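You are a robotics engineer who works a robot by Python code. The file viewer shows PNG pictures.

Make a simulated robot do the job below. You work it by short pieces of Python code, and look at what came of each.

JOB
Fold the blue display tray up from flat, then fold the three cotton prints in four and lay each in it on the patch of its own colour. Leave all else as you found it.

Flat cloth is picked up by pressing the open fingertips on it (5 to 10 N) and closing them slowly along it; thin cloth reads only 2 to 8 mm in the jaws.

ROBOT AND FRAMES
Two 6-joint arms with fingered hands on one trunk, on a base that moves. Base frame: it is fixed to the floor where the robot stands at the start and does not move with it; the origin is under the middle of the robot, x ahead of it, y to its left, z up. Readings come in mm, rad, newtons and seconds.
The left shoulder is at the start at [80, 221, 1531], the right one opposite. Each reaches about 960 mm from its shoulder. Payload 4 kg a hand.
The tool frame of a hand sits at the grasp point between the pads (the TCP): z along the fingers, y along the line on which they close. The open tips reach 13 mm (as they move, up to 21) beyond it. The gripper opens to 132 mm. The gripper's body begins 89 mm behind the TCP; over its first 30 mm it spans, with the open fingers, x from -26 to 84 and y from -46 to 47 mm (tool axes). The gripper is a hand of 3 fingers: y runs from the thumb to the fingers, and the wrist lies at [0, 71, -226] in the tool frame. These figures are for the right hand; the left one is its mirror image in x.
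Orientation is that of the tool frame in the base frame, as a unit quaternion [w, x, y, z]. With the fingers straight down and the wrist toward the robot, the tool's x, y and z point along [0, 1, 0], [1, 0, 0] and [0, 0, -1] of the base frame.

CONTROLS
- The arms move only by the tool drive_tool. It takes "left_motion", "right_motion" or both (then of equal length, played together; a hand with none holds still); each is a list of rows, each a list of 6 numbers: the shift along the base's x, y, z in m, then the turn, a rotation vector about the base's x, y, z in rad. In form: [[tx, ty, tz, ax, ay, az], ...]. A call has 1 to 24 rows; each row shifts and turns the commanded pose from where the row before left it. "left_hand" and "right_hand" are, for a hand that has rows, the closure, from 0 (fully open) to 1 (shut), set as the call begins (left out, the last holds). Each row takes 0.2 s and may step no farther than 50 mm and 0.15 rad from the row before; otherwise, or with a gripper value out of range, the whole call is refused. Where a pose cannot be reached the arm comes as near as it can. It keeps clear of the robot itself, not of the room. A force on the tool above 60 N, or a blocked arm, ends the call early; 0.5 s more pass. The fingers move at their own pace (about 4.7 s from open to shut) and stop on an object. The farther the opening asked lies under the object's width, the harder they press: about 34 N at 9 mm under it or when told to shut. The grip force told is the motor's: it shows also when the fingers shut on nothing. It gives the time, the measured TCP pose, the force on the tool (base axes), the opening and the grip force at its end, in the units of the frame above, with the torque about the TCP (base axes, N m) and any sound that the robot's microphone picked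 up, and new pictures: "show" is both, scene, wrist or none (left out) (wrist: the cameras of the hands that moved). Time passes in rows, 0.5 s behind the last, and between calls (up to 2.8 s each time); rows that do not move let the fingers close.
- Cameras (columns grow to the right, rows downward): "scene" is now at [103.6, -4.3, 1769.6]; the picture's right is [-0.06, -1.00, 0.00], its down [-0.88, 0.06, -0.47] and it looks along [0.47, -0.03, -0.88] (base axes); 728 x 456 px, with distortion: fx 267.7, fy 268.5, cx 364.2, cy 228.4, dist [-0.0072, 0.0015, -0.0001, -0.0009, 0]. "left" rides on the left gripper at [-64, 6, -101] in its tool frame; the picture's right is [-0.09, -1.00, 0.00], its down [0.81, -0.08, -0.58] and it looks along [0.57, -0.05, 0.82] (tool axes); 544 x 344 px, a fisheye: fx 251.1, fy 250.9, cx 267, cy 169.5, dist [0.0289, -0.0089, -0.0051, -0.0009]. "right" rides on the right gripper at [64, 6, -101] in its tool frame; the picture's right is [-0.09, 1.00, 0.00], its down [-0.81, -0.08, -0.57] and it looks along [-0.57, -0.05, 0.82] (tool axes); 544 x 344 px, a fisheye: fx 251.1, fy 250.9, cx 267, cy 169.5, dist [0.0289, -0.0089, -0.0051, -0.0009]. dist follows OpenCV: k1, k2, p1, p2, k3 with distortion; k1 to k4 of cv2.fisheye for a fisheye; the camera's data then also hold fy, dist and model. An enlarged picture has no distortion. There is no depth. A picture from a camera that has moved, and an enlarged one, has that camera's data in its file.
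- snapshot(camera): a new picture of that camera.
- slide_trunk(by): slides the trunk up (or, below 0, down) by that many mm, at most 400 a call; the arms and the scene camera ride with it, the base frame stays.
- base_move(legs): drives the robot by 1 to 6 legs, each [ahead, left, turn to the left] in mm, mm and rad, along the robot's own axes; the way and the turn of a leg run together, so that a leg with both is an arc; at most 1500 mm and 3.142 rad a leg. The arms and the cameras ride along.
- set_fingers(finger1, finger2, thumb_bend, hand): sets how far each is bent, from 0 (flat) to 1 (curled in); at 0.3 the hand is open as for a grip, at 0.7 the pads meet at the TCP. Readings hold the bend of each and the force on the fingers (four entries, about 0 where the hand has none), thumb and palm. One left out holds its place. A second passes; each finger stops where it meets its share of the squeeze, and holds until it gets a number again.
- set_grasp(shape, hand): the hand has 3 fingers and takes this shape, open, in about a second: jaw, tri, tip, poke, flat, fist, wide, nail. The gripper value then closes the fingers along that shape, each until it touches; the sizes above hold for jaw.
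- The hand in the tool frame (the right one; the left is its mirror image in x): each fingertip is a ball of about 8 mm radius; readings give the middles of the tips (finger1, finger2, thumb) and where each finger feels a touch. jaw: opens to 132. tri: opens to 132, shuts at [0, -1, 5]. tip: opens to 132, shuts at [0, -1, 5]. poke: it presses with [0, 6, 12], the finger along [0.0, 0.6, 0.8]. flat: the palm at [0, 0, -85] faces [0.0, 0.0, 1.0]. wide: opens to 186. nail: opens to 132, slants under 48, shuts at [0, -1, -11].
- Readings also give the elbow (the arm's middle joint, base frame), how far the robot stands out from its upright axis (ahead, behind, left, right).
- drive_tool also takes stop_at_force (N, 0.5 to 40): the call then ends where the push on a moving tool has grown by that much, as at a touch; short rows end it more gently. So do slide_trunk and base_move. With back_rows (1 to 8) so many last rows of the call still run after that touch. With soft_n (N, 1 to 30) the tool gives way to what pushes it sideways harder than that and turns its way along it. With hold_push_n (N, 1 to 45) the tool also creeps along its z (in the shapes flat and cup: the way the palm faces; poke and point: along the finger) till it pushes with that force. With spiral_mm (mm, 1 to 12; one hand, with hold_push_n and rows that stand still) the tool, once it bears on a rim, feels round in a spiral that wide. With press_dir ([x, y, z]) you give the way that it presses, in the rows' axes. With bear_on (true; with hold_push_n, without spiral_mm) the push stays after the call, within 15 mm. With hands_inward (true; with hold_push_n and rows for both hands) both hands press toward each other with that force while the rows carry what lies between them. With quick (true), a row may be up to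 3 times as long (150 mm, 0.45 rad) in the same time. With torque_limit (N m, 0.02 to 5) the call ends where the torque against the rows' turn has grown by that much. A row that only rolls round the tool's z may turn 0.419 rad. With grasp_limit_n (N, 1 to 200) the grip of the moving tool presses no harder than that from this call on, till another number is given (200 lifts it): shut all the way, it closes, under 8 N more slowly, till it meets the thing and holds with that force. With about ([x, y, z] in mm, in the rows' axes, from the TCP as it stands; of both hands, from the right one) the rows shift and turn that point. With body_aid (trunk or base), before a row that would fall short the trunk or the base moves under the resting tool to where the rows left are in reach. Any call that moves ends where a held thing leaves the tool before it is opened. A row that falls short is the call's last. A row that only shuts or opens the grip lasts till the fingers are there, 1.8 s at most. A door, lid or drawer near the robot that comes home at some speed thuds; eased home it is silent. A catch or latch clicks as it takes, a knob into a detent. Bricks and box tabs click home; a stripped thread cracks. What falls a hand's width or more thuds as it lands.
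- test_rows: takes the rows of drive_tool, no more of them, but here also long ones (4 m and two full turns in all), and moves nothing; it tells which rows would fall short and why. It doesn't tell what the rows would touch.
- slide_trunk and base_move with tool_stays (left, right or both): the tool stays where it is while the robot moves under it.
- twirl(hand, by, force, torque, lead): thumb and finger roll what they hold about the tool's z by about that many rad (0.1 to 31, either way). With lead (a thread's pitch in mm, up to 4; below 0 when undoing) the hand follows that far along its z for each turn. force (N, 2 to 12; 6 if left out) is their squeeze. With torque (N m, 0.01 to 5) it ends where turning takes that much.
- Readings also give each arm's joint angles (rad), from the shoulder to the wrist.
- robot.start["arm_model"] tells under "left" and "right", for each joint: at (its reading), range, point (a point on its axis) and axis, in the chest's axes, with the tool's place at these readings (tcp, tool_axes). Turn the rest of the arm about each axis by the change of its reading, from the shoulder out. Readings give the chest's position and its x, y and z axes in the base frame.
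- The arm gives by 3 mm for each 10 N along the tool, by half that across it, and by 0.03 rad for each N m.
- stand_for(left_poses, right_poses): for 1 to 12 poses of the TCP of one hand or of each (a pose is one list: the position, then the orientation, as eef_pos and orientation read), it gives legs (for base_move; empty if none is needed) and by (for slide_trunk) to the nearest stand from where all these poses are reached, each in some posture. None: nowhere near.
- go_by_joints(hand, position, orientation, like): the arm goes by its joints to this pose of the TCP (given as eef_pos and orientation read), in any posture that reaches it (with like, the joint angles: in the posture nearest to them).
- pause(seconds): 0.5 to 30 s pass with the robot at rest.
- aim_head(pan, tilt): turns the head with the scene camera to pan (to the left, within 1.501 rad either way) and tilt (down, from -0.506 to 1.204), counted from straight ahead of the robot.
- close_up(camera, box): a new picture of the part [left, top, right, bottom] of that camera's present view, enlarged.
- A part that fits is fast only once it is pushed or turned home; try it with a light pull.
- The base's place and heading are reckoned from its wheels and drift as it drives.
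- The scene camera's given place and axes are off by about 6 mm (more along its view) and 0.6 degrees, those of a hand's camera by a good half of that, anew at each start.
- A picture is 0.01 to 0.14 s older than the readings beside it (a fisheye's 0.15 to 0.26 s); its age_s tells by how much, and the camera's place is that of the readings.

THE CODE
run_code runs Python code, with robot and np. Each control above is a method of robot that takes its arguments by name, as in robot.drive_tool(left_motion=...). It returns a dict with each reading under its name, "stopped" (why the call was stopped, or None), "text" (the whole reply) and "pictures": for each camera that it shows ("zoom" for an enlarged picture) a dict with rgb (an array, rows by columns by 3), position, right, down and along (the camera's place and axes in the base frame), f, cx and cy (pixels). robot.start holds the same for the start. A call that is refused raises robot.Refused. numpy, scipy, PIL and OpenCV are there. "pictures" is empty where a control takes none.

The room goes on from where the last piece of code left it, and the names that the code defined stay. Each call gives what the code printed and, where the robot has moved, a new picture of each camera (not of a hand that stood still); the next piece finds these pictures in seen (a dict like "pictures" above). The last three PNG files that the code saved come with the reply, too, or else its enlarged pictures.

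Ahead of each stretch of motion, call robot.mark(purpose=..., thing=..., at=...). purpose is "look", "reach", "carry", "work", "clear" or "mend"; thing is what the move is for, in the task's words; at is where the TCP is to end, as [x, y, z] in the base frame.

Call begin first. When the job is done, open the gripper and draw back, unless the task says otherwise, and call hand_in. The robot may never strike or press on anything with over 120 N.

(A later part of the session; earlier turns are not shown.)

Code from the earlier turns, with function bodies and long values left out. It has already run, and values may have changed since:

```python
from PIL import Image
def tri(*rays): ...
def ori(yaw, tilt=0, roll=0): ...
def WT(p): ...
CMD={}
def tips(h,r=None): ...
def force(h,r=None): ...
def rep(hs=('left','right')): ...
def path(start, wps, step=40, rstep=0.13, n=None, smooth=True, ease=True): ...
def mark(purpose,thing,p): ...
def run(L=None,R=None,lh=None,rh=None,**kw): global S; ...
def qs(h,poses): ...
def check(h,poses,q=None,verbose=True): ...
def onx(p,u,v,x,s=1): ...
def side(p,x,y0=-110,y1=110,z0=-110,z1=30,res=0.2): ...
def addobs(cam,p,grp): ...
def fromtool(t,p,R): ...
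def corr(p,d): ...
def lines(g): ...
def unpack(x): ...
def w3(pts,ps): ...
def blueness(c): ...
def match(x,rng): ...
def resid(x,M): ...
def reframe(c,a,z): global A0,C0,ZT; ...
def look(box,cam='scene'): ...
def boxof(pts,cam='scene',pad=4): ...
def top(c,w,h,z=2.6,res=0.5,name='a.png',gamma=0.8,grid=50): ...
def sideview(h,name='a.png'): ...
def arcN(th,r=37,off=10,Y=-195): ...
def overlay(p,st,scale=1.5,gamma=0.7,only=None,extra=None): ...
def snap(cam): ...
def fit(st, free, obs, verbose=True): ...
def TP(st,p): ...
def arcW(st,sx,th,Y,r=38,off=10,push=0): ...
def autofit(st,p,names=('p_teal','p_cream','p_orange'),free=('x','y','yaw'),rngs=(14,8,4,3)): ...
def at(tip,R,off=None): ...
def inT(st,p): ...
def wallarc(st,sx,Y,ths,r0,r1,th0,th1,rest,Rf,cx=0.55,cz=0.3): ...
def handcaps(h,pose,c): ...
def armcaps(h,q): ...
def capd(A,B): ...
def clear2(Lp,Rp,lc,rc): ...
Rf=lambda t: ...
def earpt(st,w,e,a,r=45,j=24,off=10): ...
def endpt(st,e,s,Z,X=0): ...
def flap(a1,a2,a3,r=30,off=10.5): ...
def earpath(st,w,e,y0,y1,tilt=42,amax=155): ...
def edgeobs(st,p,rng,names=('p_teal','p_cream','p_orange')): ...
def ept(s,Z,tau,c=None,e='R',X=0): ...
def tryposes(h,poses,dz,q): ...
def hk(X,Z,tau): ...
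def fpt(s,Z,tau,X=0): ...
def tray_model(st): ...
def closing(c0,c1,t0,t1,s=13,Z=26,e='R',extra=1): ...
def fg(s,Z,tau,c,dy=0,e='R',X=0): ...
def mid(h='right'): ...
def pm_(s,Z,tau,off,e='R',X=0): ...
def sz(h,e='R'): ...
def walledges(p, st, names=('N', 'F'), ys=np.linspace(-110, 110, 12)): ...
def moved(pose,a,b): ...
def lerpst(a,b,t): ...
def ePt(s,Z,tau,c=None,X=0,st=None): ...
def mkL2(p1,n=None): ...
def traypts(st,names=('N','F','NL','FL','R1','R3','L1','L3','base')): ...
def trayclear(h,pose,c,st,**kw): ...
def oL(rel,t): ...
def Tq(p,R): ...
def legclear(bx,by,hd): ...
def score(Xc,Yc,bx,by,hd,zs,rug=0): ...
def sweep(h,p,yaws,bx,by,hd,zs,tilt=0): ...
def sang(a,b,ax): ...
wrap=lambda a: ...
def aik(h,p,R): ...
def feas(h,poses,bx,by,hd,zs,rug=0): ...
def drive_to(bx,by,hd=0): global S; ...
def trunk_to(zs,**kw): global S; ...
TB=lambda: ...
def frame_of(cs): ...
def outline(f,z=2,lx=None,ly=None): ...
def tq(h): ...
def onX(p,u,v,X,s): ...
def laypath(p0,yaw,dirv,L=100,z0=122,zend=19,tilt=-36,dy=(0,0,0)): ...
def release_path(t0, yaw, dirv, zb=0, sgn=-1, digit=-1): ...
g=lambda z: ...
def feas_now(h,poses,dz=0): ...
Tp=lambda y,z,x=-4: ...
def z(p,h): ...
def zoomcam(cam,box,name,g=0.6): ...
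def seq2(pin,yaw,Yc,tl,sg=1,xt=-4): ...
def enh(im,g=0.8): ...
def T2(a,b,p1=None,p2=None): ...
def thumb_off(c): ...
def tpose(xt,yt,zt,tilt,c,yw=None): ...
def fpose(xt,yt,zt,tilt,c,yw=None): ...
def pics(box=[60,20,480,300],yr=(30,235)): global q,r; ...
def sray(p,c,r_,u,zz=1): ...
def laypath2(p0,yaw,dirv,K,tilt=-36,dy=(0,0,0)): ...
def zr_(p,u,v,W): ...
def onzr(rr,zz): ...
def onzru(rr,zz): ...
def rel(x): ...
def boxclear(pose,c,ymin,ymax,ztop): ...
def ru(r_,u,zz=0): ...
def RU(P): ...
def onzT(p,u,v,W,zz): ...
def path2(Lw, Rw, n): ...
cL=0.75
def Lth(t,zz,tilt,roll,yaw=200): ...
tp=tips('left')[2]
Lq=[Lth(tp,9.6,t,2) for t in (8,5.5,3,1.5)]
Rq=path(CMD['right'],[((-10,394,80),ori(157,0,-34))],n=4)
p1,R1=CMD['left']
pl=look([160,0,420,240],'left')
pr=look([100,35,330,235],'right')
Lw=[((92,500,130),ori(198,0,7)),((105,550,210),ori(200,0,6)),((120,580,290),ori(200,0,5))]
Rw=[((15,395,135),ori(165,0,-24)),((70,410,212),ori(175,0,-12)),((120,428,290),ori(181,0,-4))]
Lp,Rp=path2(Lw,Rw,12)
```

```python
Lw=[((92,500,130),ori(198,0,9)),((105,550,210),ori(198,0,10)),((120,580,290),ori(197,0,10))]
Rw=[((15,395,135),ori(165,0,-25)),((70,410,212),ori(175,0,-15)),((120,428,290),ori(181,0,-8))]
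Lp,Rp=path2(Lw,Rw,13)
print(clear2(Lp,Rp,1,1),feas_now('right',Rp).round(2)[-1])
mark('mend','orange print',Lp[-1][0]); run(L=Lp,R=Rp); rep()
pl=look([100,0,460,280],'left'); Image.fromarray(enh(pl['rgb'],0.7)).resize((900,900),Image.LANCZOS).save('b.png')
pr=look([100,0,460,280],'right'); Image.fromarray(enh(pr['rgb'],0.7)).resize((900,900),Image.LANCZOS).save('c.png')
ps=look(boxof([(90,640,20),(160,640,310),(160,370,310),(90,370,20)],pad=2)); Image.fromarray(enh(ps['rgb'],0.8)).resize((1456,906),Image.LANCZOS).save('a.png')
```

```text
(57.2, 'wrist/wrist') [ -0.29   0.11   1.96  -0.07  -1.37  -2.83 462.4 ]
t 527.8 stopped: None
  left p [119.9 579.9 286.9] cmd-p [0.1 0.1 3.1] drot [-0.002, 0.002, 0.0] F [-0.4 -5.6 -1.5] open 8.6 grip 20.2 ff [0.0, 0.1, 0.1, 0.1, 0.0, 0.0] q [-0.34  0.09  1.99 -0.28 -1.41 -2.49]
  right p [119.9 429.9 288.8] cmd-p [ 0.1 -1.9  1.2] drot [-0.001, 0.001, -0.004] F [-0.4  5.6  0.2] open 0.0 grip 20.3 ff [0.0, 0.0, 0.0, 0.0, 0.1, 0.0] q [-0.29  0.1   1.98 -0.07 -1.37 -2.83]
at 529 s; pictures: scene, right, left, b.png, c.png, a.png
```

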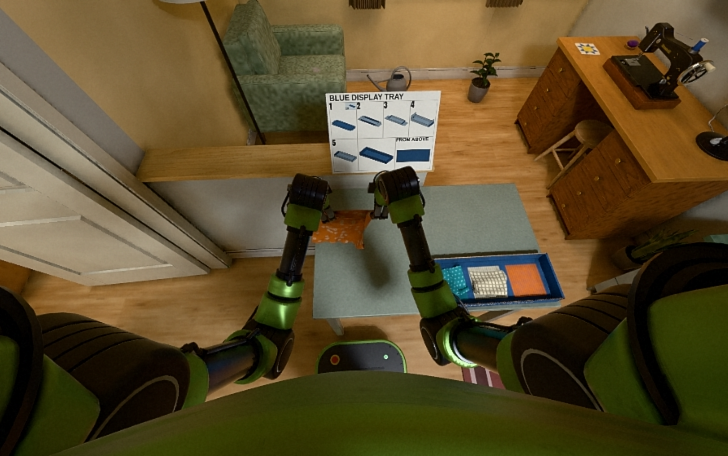

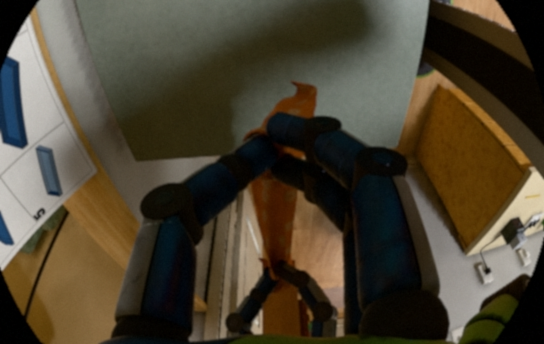

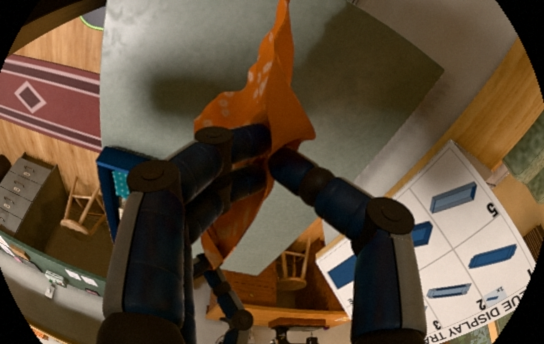

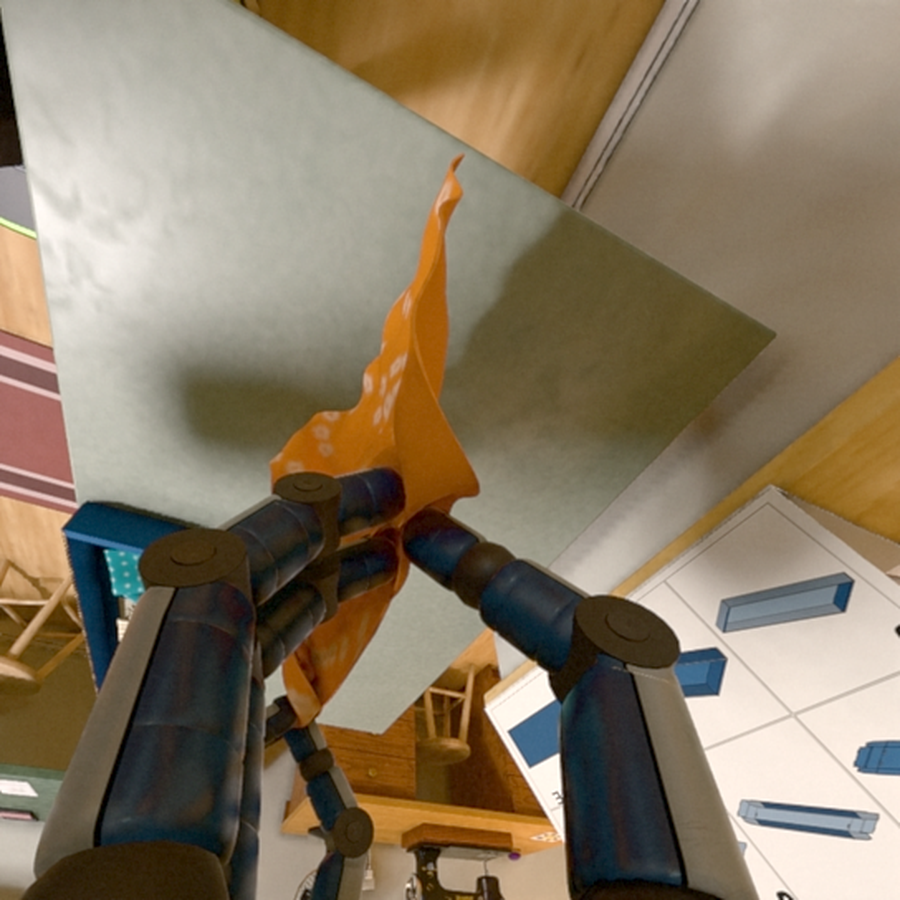

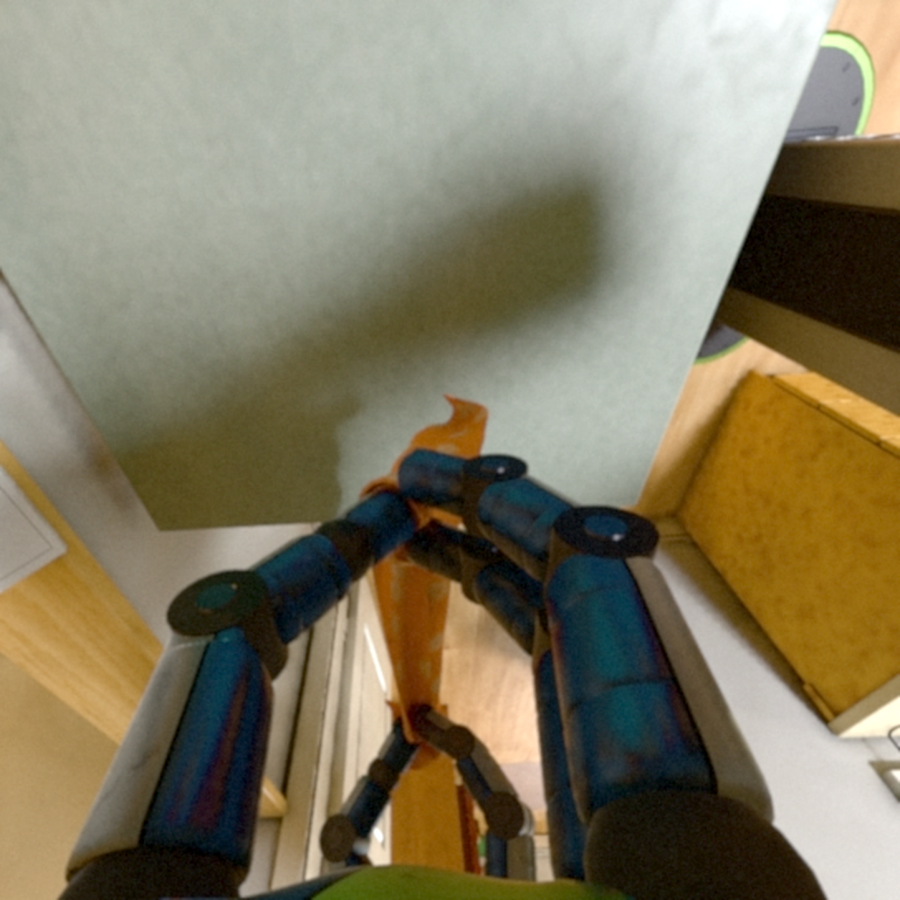

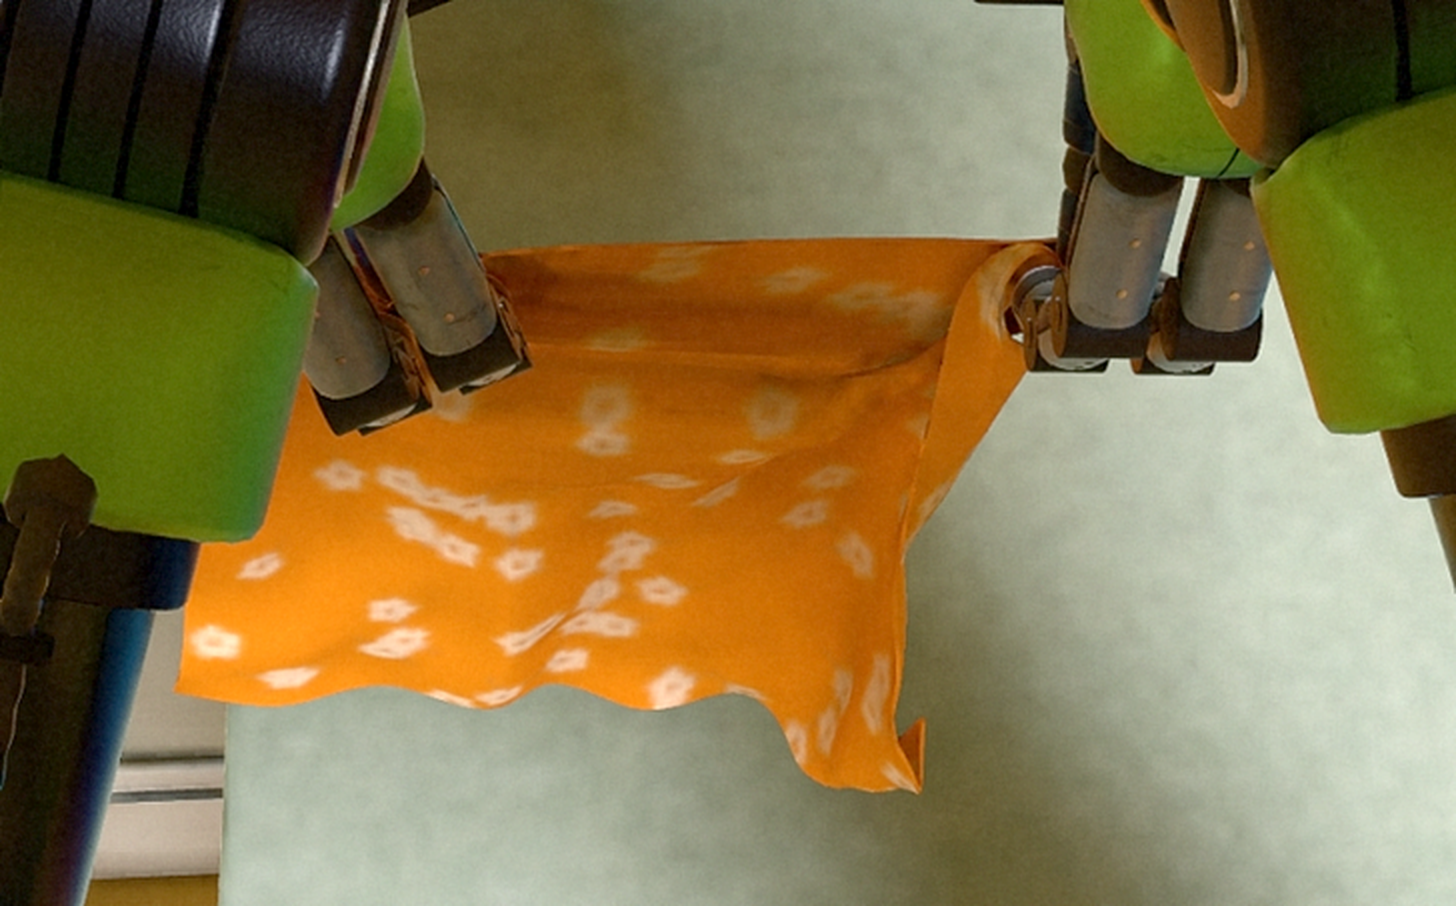

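```python
x,e=tri(zr_(pl,463,155,900),zr_(ps,176,692,1456)); print('B1c',WT(x).round(0),e)
x,e=tri(zr_(pr,445,395,900),zr_(ps,922,718,1456)); print('B2c',WT(x).round(0),e)
x,e=tri(zr_(pr,486,407,900),zr_(ps,920,792,1456)); print('B2 crease',WT(x).round(0),e)
x,e=tri(zr_(pl,272,463,900),zr_(ps,830,785,1456)); print('B2 cone',WT(x).round(0),e)
pr2=look([235,60,320,130],'right'); Image.fromarray(enh(pr2['rgb'],0.7)).resize((700,700),Image.LANCZOS).save('c.png')
pl2=look([230,80,340,200],'left'); Image.fromarray(enh(pl2['rgb'],0.6)).resize((900,900),Image.LANCZOS).save('b.png')
pl3=look([180,215,270,290],'left'); Image.fromarray(enh(pl3['rgb'],0.6)).resize((800,800),Image.LANCZOS).save('a.png')
```

```text
B1c [115. 661.  98.] [0.8, 0.8]
B2c [ 90. 469. 116.] [1.0, 1.0]
B2 crease [ 65. 472. 129.] [2.2, 2.2]
B2 cone [ 63. 490. 148.] [5.4, 5.4]
at 529 s; pictures: c.png, b.png, a.png
```

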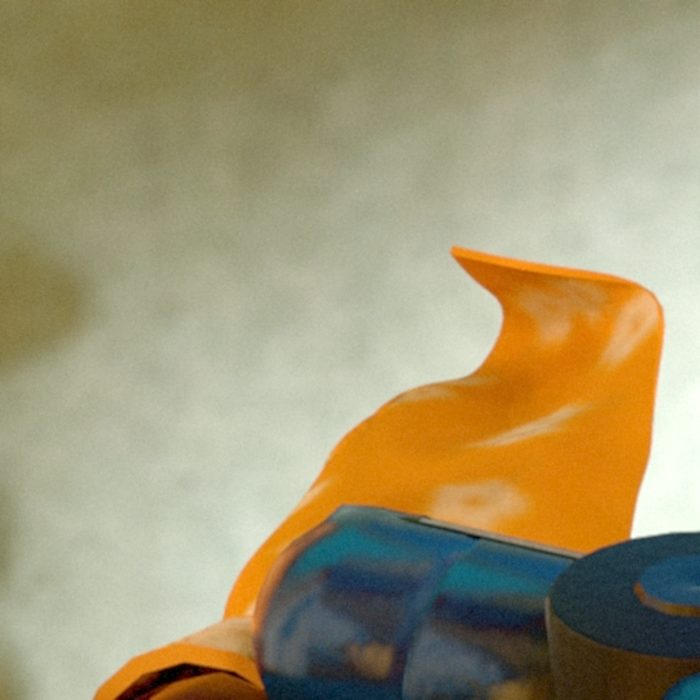

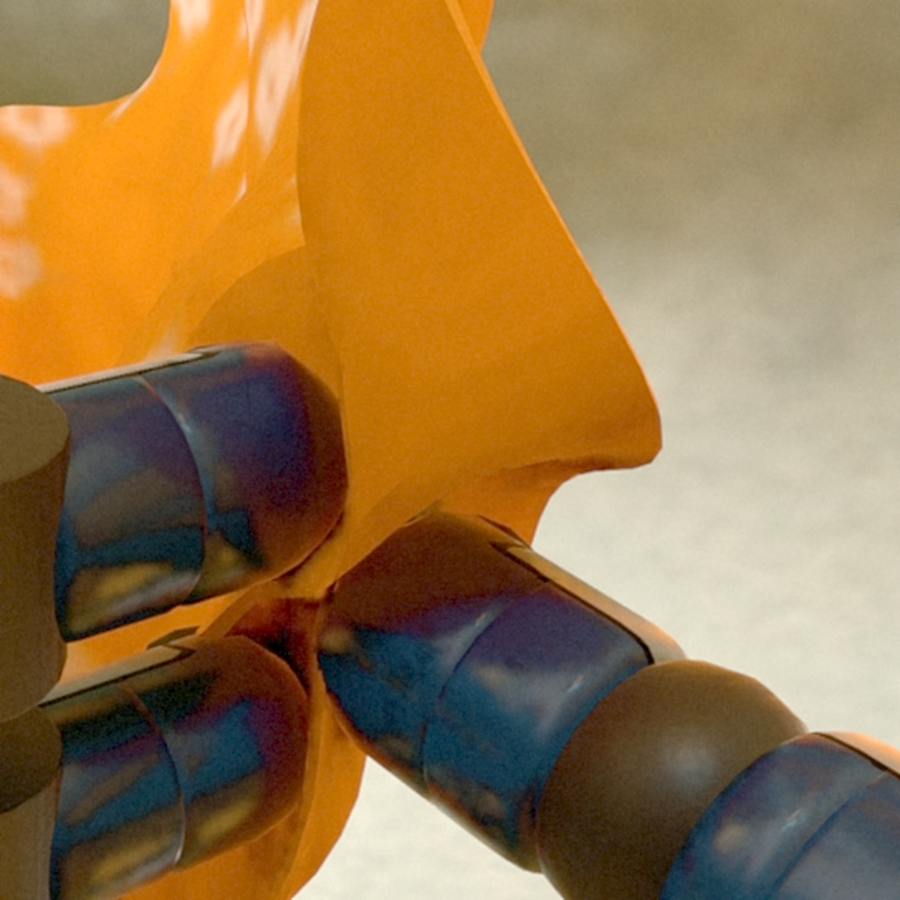

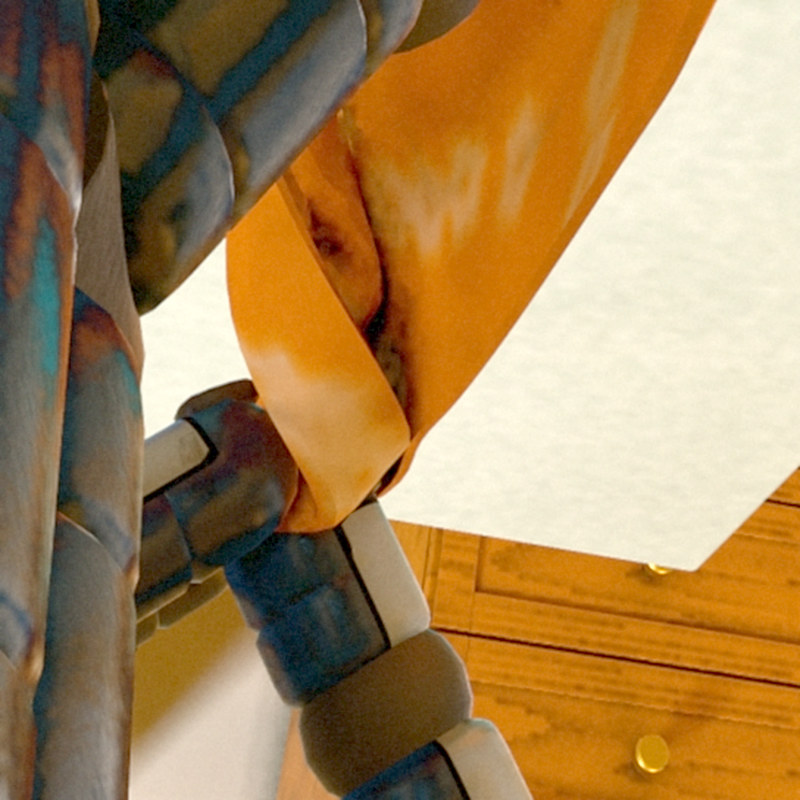

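```python
def pair(K,half=73.5,ly=197,ry=181,lr=10,rr=-8):
    Lw=[];Rw=[]
    for x,y,h,a in K:
        e=np.array([-np.sin(np.radians(a)),np.cos(np.radians(a)),0]); c=np.array([x,y,h],float)
        Lw.append((c+half*e,ori(ly+a*0.5,0,lr))); Rw.append((c-half*e,ori(ry-3,0,rr)))
    return Lw,Rw
K=[(30,470,255,3),(-45,448,218,8),(-58,445,195,10),(-42,443,178,10),(-8,440,165,10),(32,438,141,10),(77,436,106,10),(120,434,70,10),(156,432,44,10),(172,432,38,10)]
Lw,Rw=pair(K); Lp,Rp=path2(Lw,Rw,23)
print([round(float(np.linalg.norm(a[0]-b[0]))) for a,b in zip(Lp,Rp)],clear2(Lp,Rp,1,1))
print(feas_now('left',Lp).round(2)[[4,8,10,15,-1]]);print(feas_now('right',Rp).round(2)[[4,8,10,15,-1]]); print(check('left',Lp),check('right',Rp))
```

```text
[151, 150, 149, 148, 147, 147, 147, 147, 147, 147, 147, 147, 147, 147, 147, 147, 147, 147, 147, 147, 147, 147, 147] (42.3, 'wrist/wrist')
[[ -0.55  -0.12   2.11  -0.42  -1.41  -2.26 421.87]
 [ -0.81  -0.29   2.12  -0.58  -1.42  -1.93 416.61]
 [ -0.79  -0.26   2.01  -0.59  -1.33  -1.88 450.25]
 [ -0.61  -0.06   1.66  -0.55  -1.12  -1.96 541.23]
 [ -0.48   0.3    0.96  -0.62  -0.76  -1.87 671.41]]
[[ -0.28  -0.17   2.16  -0.1   -1.29  -2.78 406.03]
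 [ -0.27  -0.41   2.22  -0.11  -1.11  -2.77 388.66]
 [ -0.24  -0.38   2.1   -0.09  -1.02  -2.79 423.87]
 [ -0.16  -0.13   1.73  -0.02  -0.9   -2.89 522.73]
 [ -0.11   0.25   1.04   0.03  -0.58  -2.97 660.43]]
left n 23 err [0.02 0.  ] margin [1.04 0.85 0.42 2.25 0.58 0.52] min|q5| 0.76 end [-0.48  0.3   0.97 -0.62 -0.76 -1.87]
right n 23 err [0.01 0.  ] margin [1.58 0.73 0.33 2.76 0.63 0.03] min|q5| 0.58 end [-0.11  0.24  1.05  0.03 -0.58 -2.97]
True True
at 529 s; pictures: none, as the robot has not moved
```

```python
Lw,Rw=pair(K,ry=177); Lp,Rp=path2(Lw,Rw,23)
print([p[0].round(0) for p in Rp[10:16]])
mark('mend','orange print',Rp[-1][0]); run(L=Lp[:15],R=Rp[:15]); rep()
pl=look([100,0,460,280],'left'); Image.fromarray(enh(pl['rgb'],0.7)).resize((800,800),Image.LANCZOS).save('b.png')
pr=look([100,0,460,280],'right'); Image.fromarray(enh(pr['rgb'],0.7)).resize((800,800),Image.LANCZOS).save('c.png')
ps=top((0,480),340,300,z=2,res=0.35,name='a.png')
```

```text
[array([-25., 370., 176.]), array([ -5., 368., 169.]), array([ 15., 367., 160.]), array([ 34., 366., 148.]), array([ 53., 365., 136.]), array([ 70., 364., 122.])]
t 532.4 stopped: None
  left p [ 27.2 510.1 134.1] cmd-p [-0.2 -0.1  1.4] drot [-0.001, -0.001, -0.001] F [-0.  -4.  -0.2] open 8.4 grip 19.7 ff [0.0, 0.1, 0.0, 0.1, 0.1, 0.1] q [-0.64 -0.1   1.75 -0.55 -1.17 -1.95]
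  right p [ 51.9 366.1 133.9] cmd-p [ 0.6 -0.8  1.6] drot [0.004, -0.001, -0.005] F [-0.9  4.  -0.6] open 0.0 grip 19.9 ff [0.0, 0.1, 0.0, 0.0, 0.1, 0.0] q [-0.19 -0.19  1.83 -0.11 -0.94 -2.77]
at 533 s; pictures: scene, right, left, b.png, c.png, a.png
```

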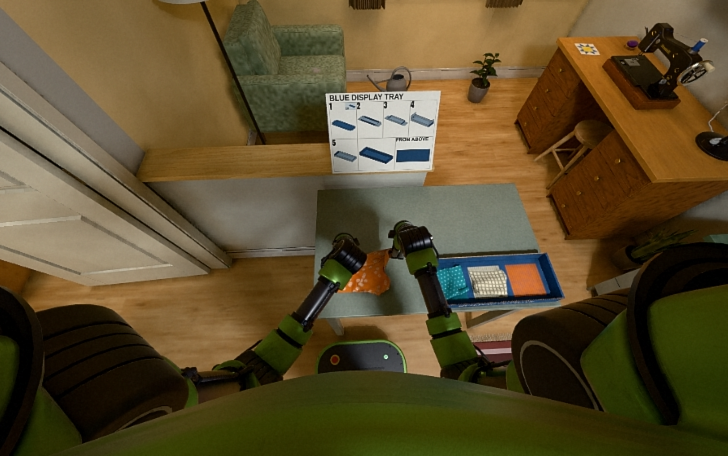

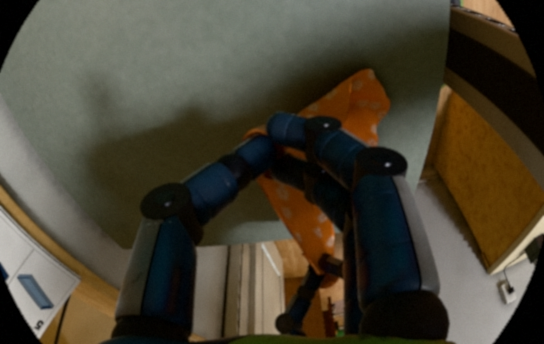

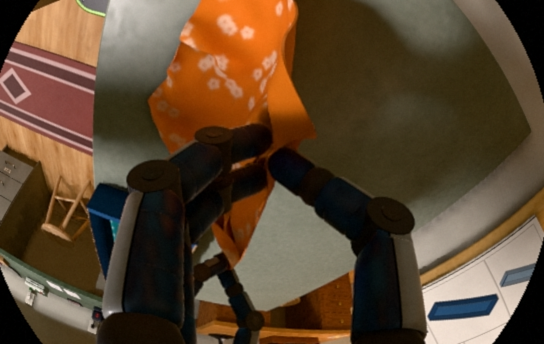

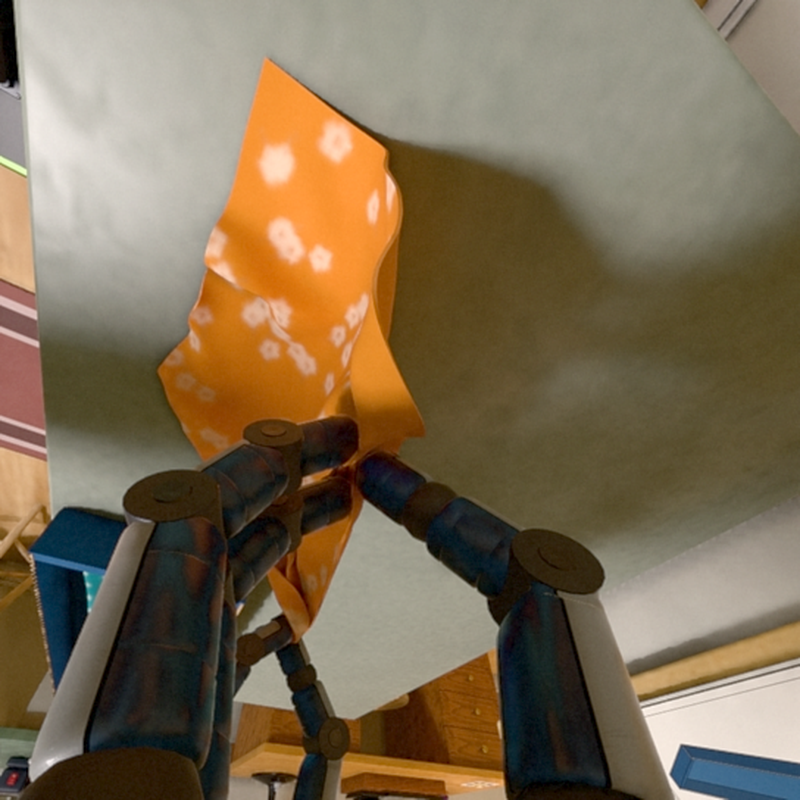

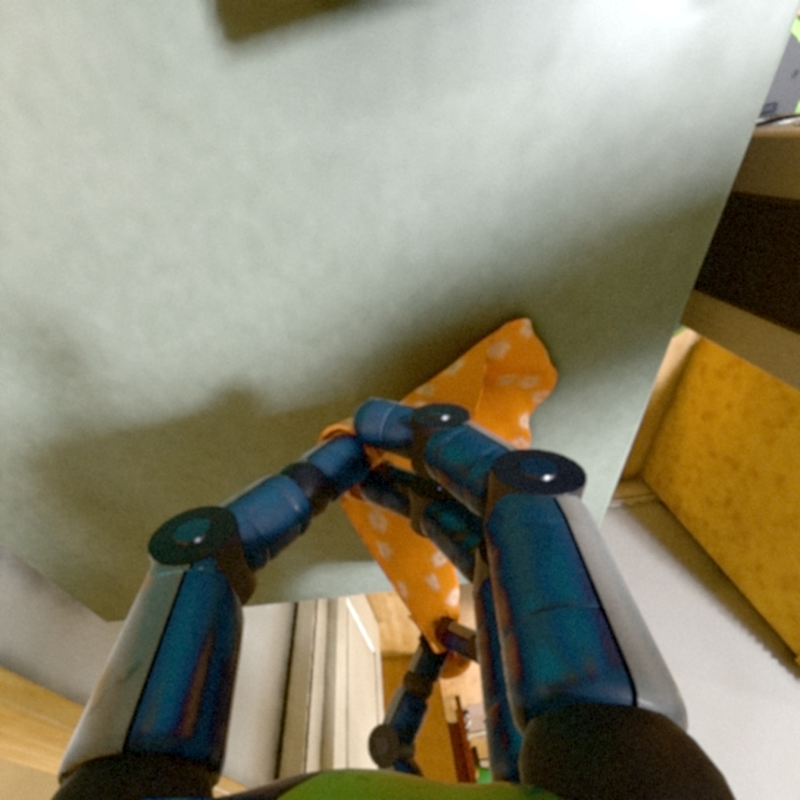

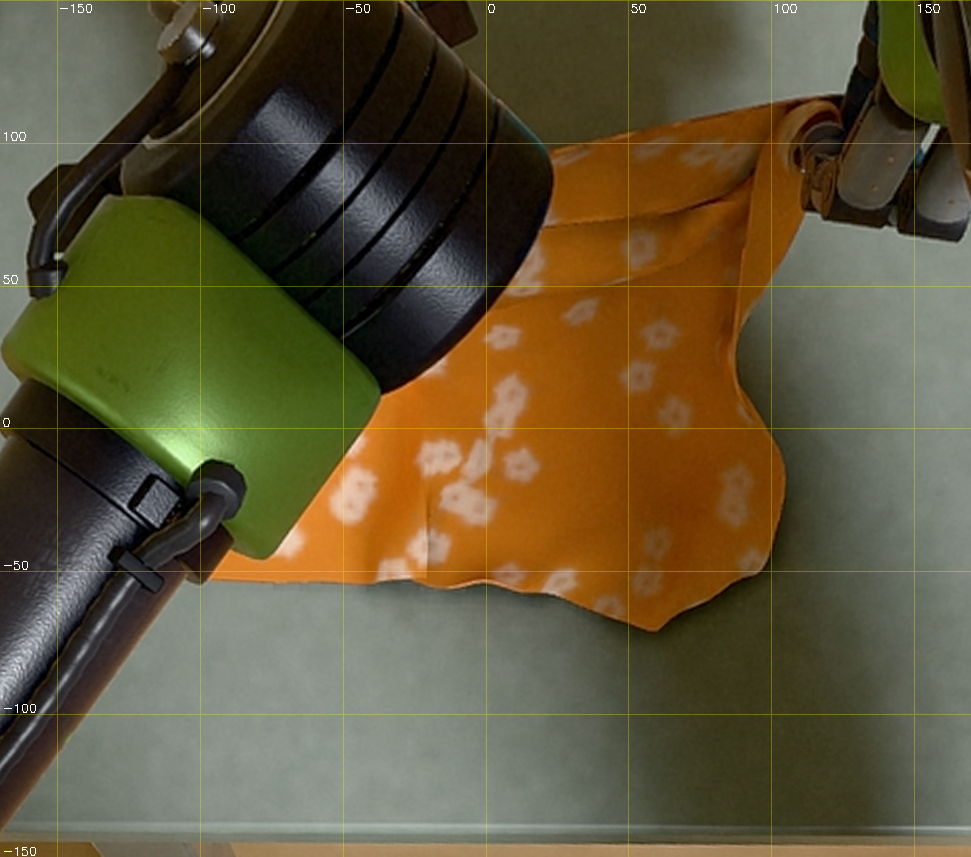

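```python
run(L=Lp[15:],R=Rp[15:]); rep()
pl=look([100,0,460,280],'left'); Image.fromarray(enh(pl['rgb'],0.7)).resize((900,900),Image.LANCZOS).save('b.png')
pr=look([150,20,440,280],'right'); Image.fromarray(enh(pr['rgb'],0.7)).resize((900,900),Image.LANCZOS).save('c.png')
ps=top((90,470),340,300,z=2,res=0.35,name='a.png')
```

```text
t 534.9 stopped: None
  left p [159.9 504.7  36. ] cmd-p [-0.6 -0.4  2. ] drot [-0.003, 0.0, -0.001] F [-0.  -4.  -0.1] open 8.4 grip 20.1 ff [0.0, 0.0, 0.1, 0.0, 0.1, 0.0] q [-0.48  0.29  0.98 -0.63 -0.76 -1.86]
  right p [184.4 360.7  35.8] cmd-p [ 0.4 -1.   2.2] drot [0.004, -0.001, -0.005] F [-1.1  3.2 -0.1] open 0.0 grip 19.9 ff [0.1, 0.0, 0.0, 0.1, 0.0, 0.1] q [-0.12  0.23  1.06 -0.08 -0.58 -2.82]
at 535 s; pictures: scene, right, left, b.png, c.png, a.png
```

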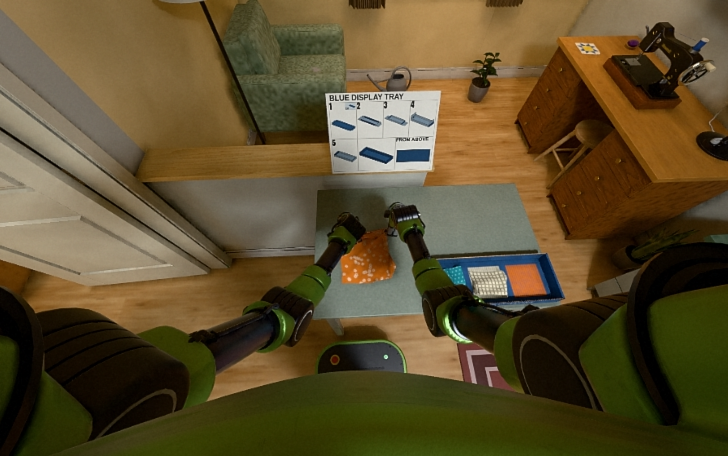

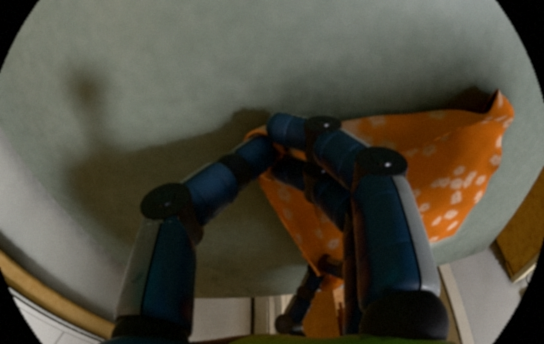

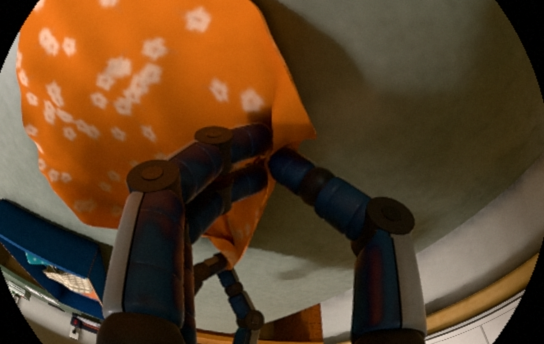

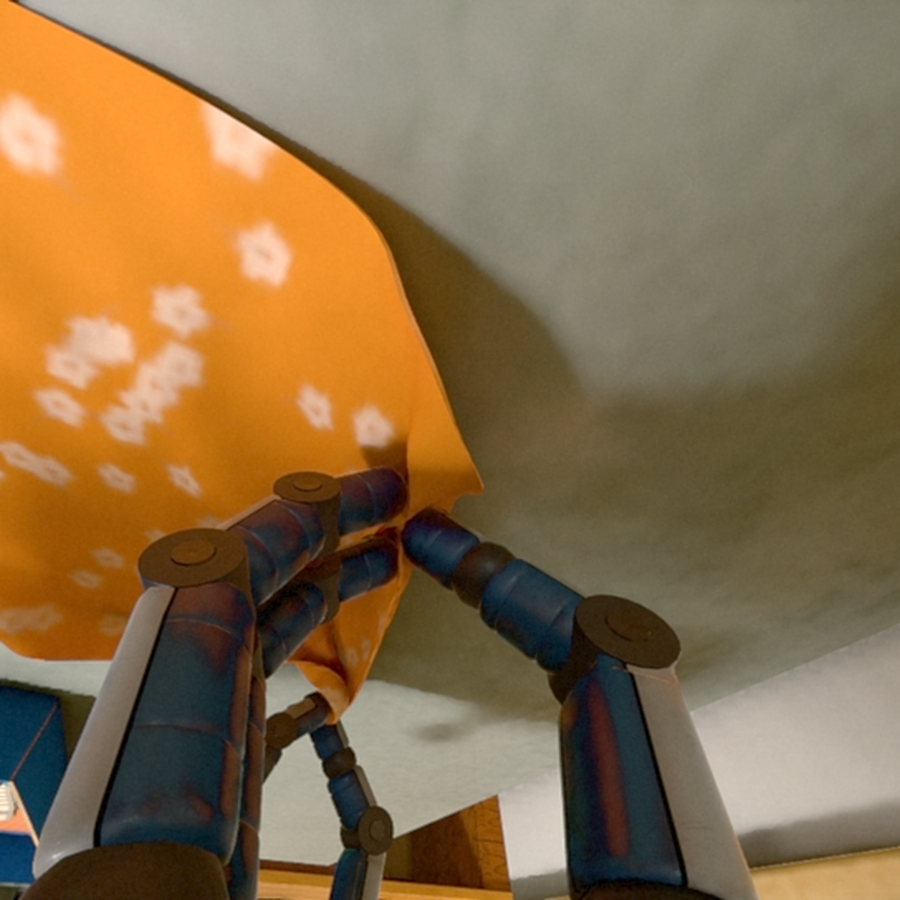

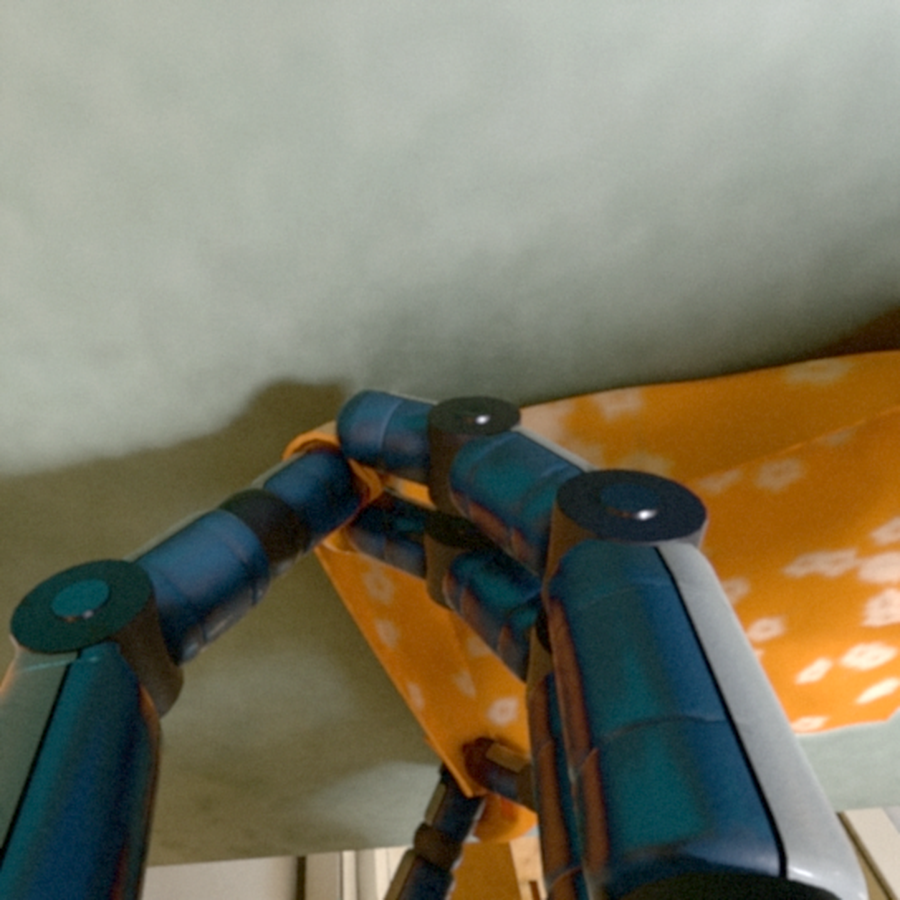

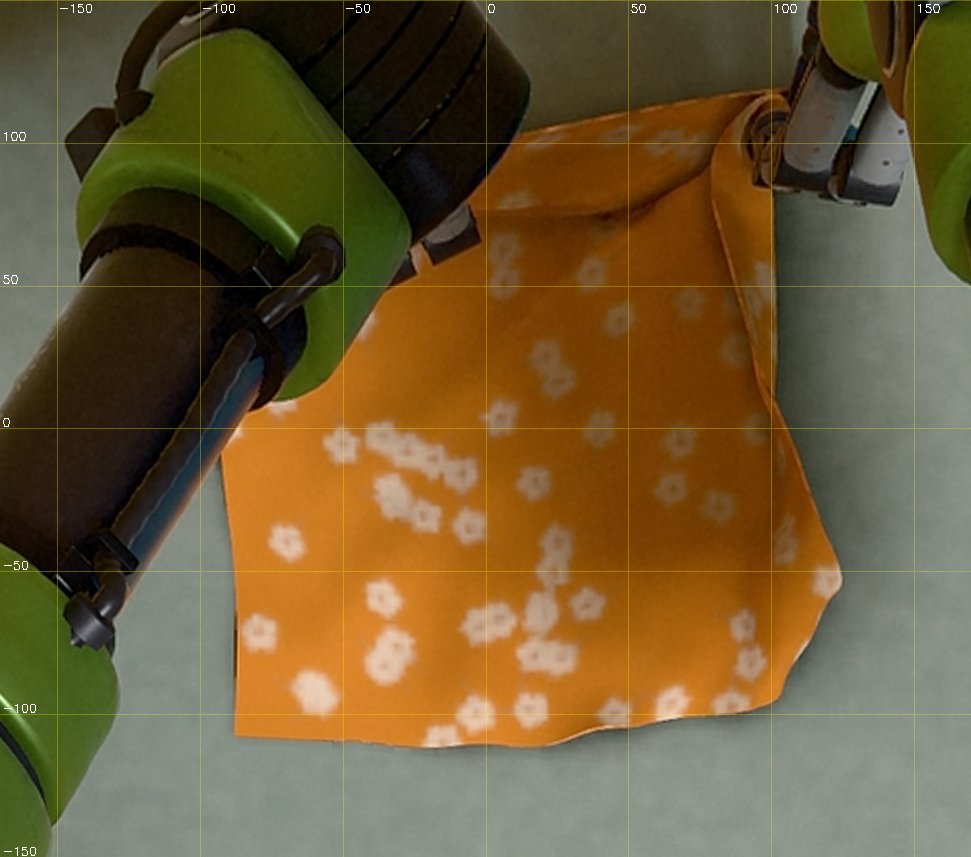

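```python
pR,RR_=CMD['right']; pL,RL_=CMD['left']
Rq=[(pR+[0,3,-5],ori(172,0,-12)),(pR+[0,3,-9],ori(170,0,-16)),(pR+[1,1,-9],ori(168,0,-18)),(pR+[3,-3,-8],ori(166,0,-18))]
Rq+=path(Rq[-1],[(pR+[12,-18,2],ori(164,0,-18)),(pR+[15,-45,45],ori(162,0,-16)),((170,270,130),ori(160,0,-10))],step=30)
print(feas_now('right',Rq).round(2)[[1,5,-1]])
mark('clear','orange print',Rq[-1][0]); run(R=Rq,rh=0.78); rep()
pl=look([180,20,400,240],'left'); Image.fromarray(enh(pl['rgb'],0.7)).resize((800,800),Image.LANCZOS).save('b.png')
pr=look([200,60,440,260],'right'); Image.fromarray(enh(pr['rgb'],0.7)).resize((900,900),Image.LANCZOS).save('c.png')
ps=top((110,450),340,300,z=2,res=0.35,name='a.png')
```

```text
[[ -0.07   0.23   1.01   0.1   -0.5   -2.87 664.95]
 [ -0.01   0.22   1.12   0.04  -0.59  -2.76 648.71]
 [  0.06   0.11   1.49  -0.07  -0.89  -2.77 578.12]]
t 538.2 stopped: None
  left p [158.6 505.   35.3] cmd-p [ 0.6 -0.6  2.7] drot [-0.004, -0.001, -0.001] F [-0.7 -0.6  0.5] open 8.4 grip 20.0 ff [0.0, 0.0, 0.0, 0.0, 0.0, 0.1] q [-0.48  0.28  0.98 -0.63 -0.76 -1.86]
  right p [169.  269.9 127.5] cmd-p [1.  0.1 2.5] drot [-0.002, -0.001, -0.0] F [ 0.5  0.8 -0.3] open 29.5 grip 0.1 ff [0.1, 0.1, 0.1, 0.0, 0.1, 0.0] q [ 0.06  0.09  1.51 -0.07 -0.89 -2.77]
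at 538 s; pictures: scene, right, b.png, c.png, a.png
```

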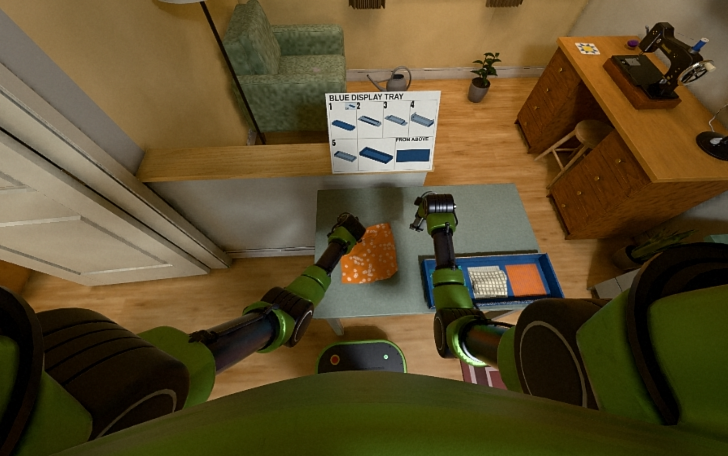

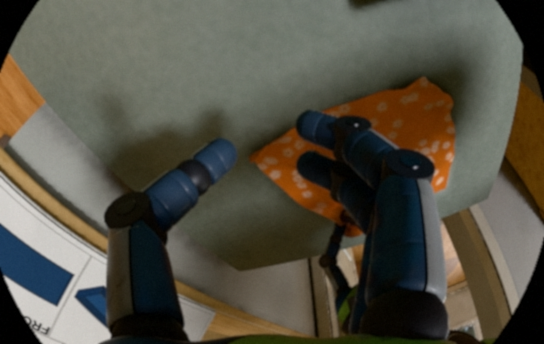

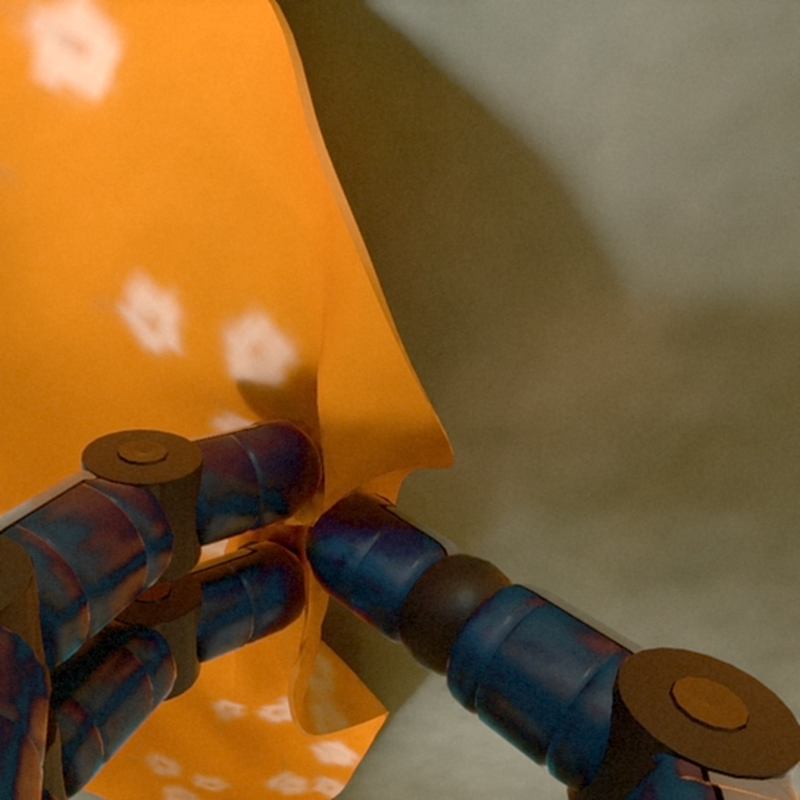

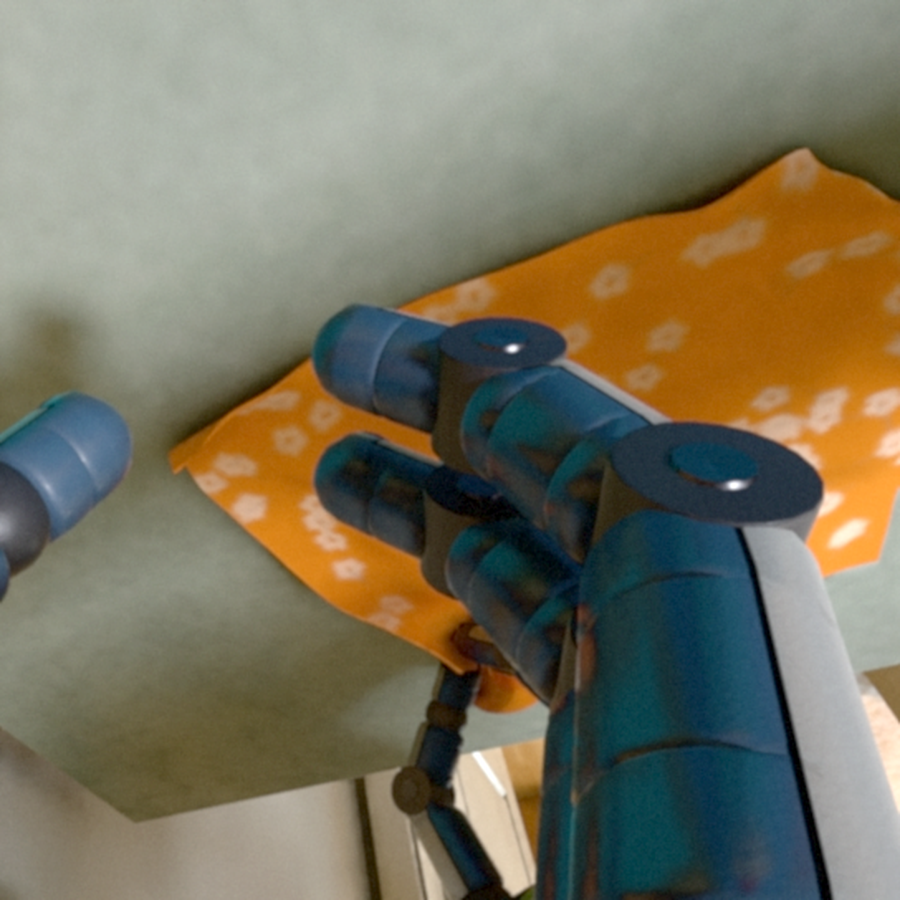

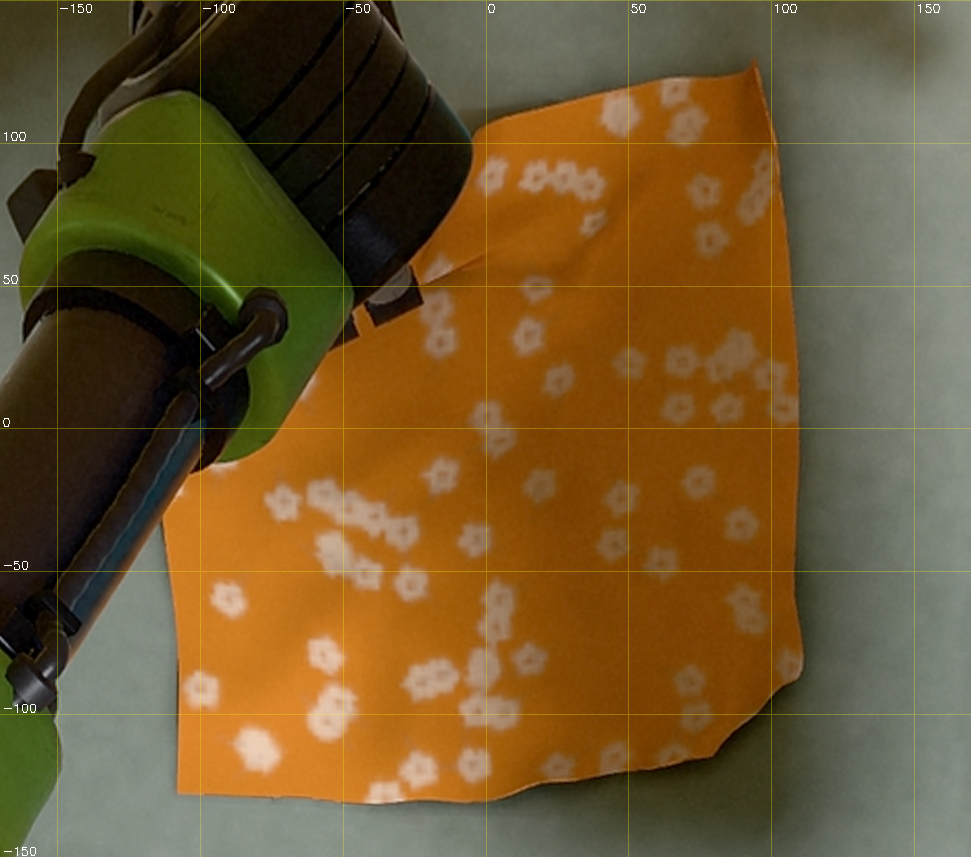

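```python
pL,RL_=CMD['left']
Lq=path(CMD['left'],[(pL+[-2,0,10],ori(208,-16,10)),(pL+[-5,-2,12],ori(213,-32,10))],n=6)
print(feas_now('left',Lq).round(2)[-1],clear2(Lq,[CMD['right']],1,0.78))
mark('clear','orange print',(60,660,140)); run(L=Lq)
p1=Lq[-1][0]; R1=Lq[-1][1]
Lq=[(p1,R1)]*2+path(CMD['left'],[(p1+[-12,-4,22],ori(213,-30,10)),((125,530,115),ori(205,-15,10)),((60,665,140),ori(195,0,8))],step=38)
print(feas_now('left',Lq).round(2)[-1]); run(L=Lq,lh=0.78); rep()
pl=look([150,60,440,260],'left'); Image.fromarray(enh(pl['rgb'],0.7)).resize((900,900),Image.LANCZOS).save('b.png')
ps=top((110,450),340,300,z=2,res=0.33,name='a.png')
```

```text
[ -0.75   0.34   0.7   -1.44  -1.16  -0.93 699.89] (113.9, 'wrist/f0')
[ -0.15  -0.17   1.83  -0.19  -0.97  -2.63 499.4 ]
t 543.5 stopped: None
  left p [ 59.6 665.4 137.4] cmd-p [ 0.4 -0.4  2.6] drot [0.002, 0.001, -0.0] F [-0.4 -1.1 -0.1] open 27.4 grip 0.2 ff [0.0, 0.0, 0.0, 0.0, 0.1, 0.0] q [-0.15 -0.18  1.83 -0.2  -0.96 -2.62]
  right p [169.2 270.5 128.5] cmd-p [ 0.8 -0.5  1.5] drot [-0.002, -0.001, -0.0] F [0.1 0.4 0.1] open 29.5 grip 0.0 ff [0.0, 0.0, 0.0, 0.1, 0.0, 0.1] q [ 0.06  0.1   1.51 -0.07 -0.89 -2.77]
at 543 s; pictures: scene, left, b.png, a.png
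```

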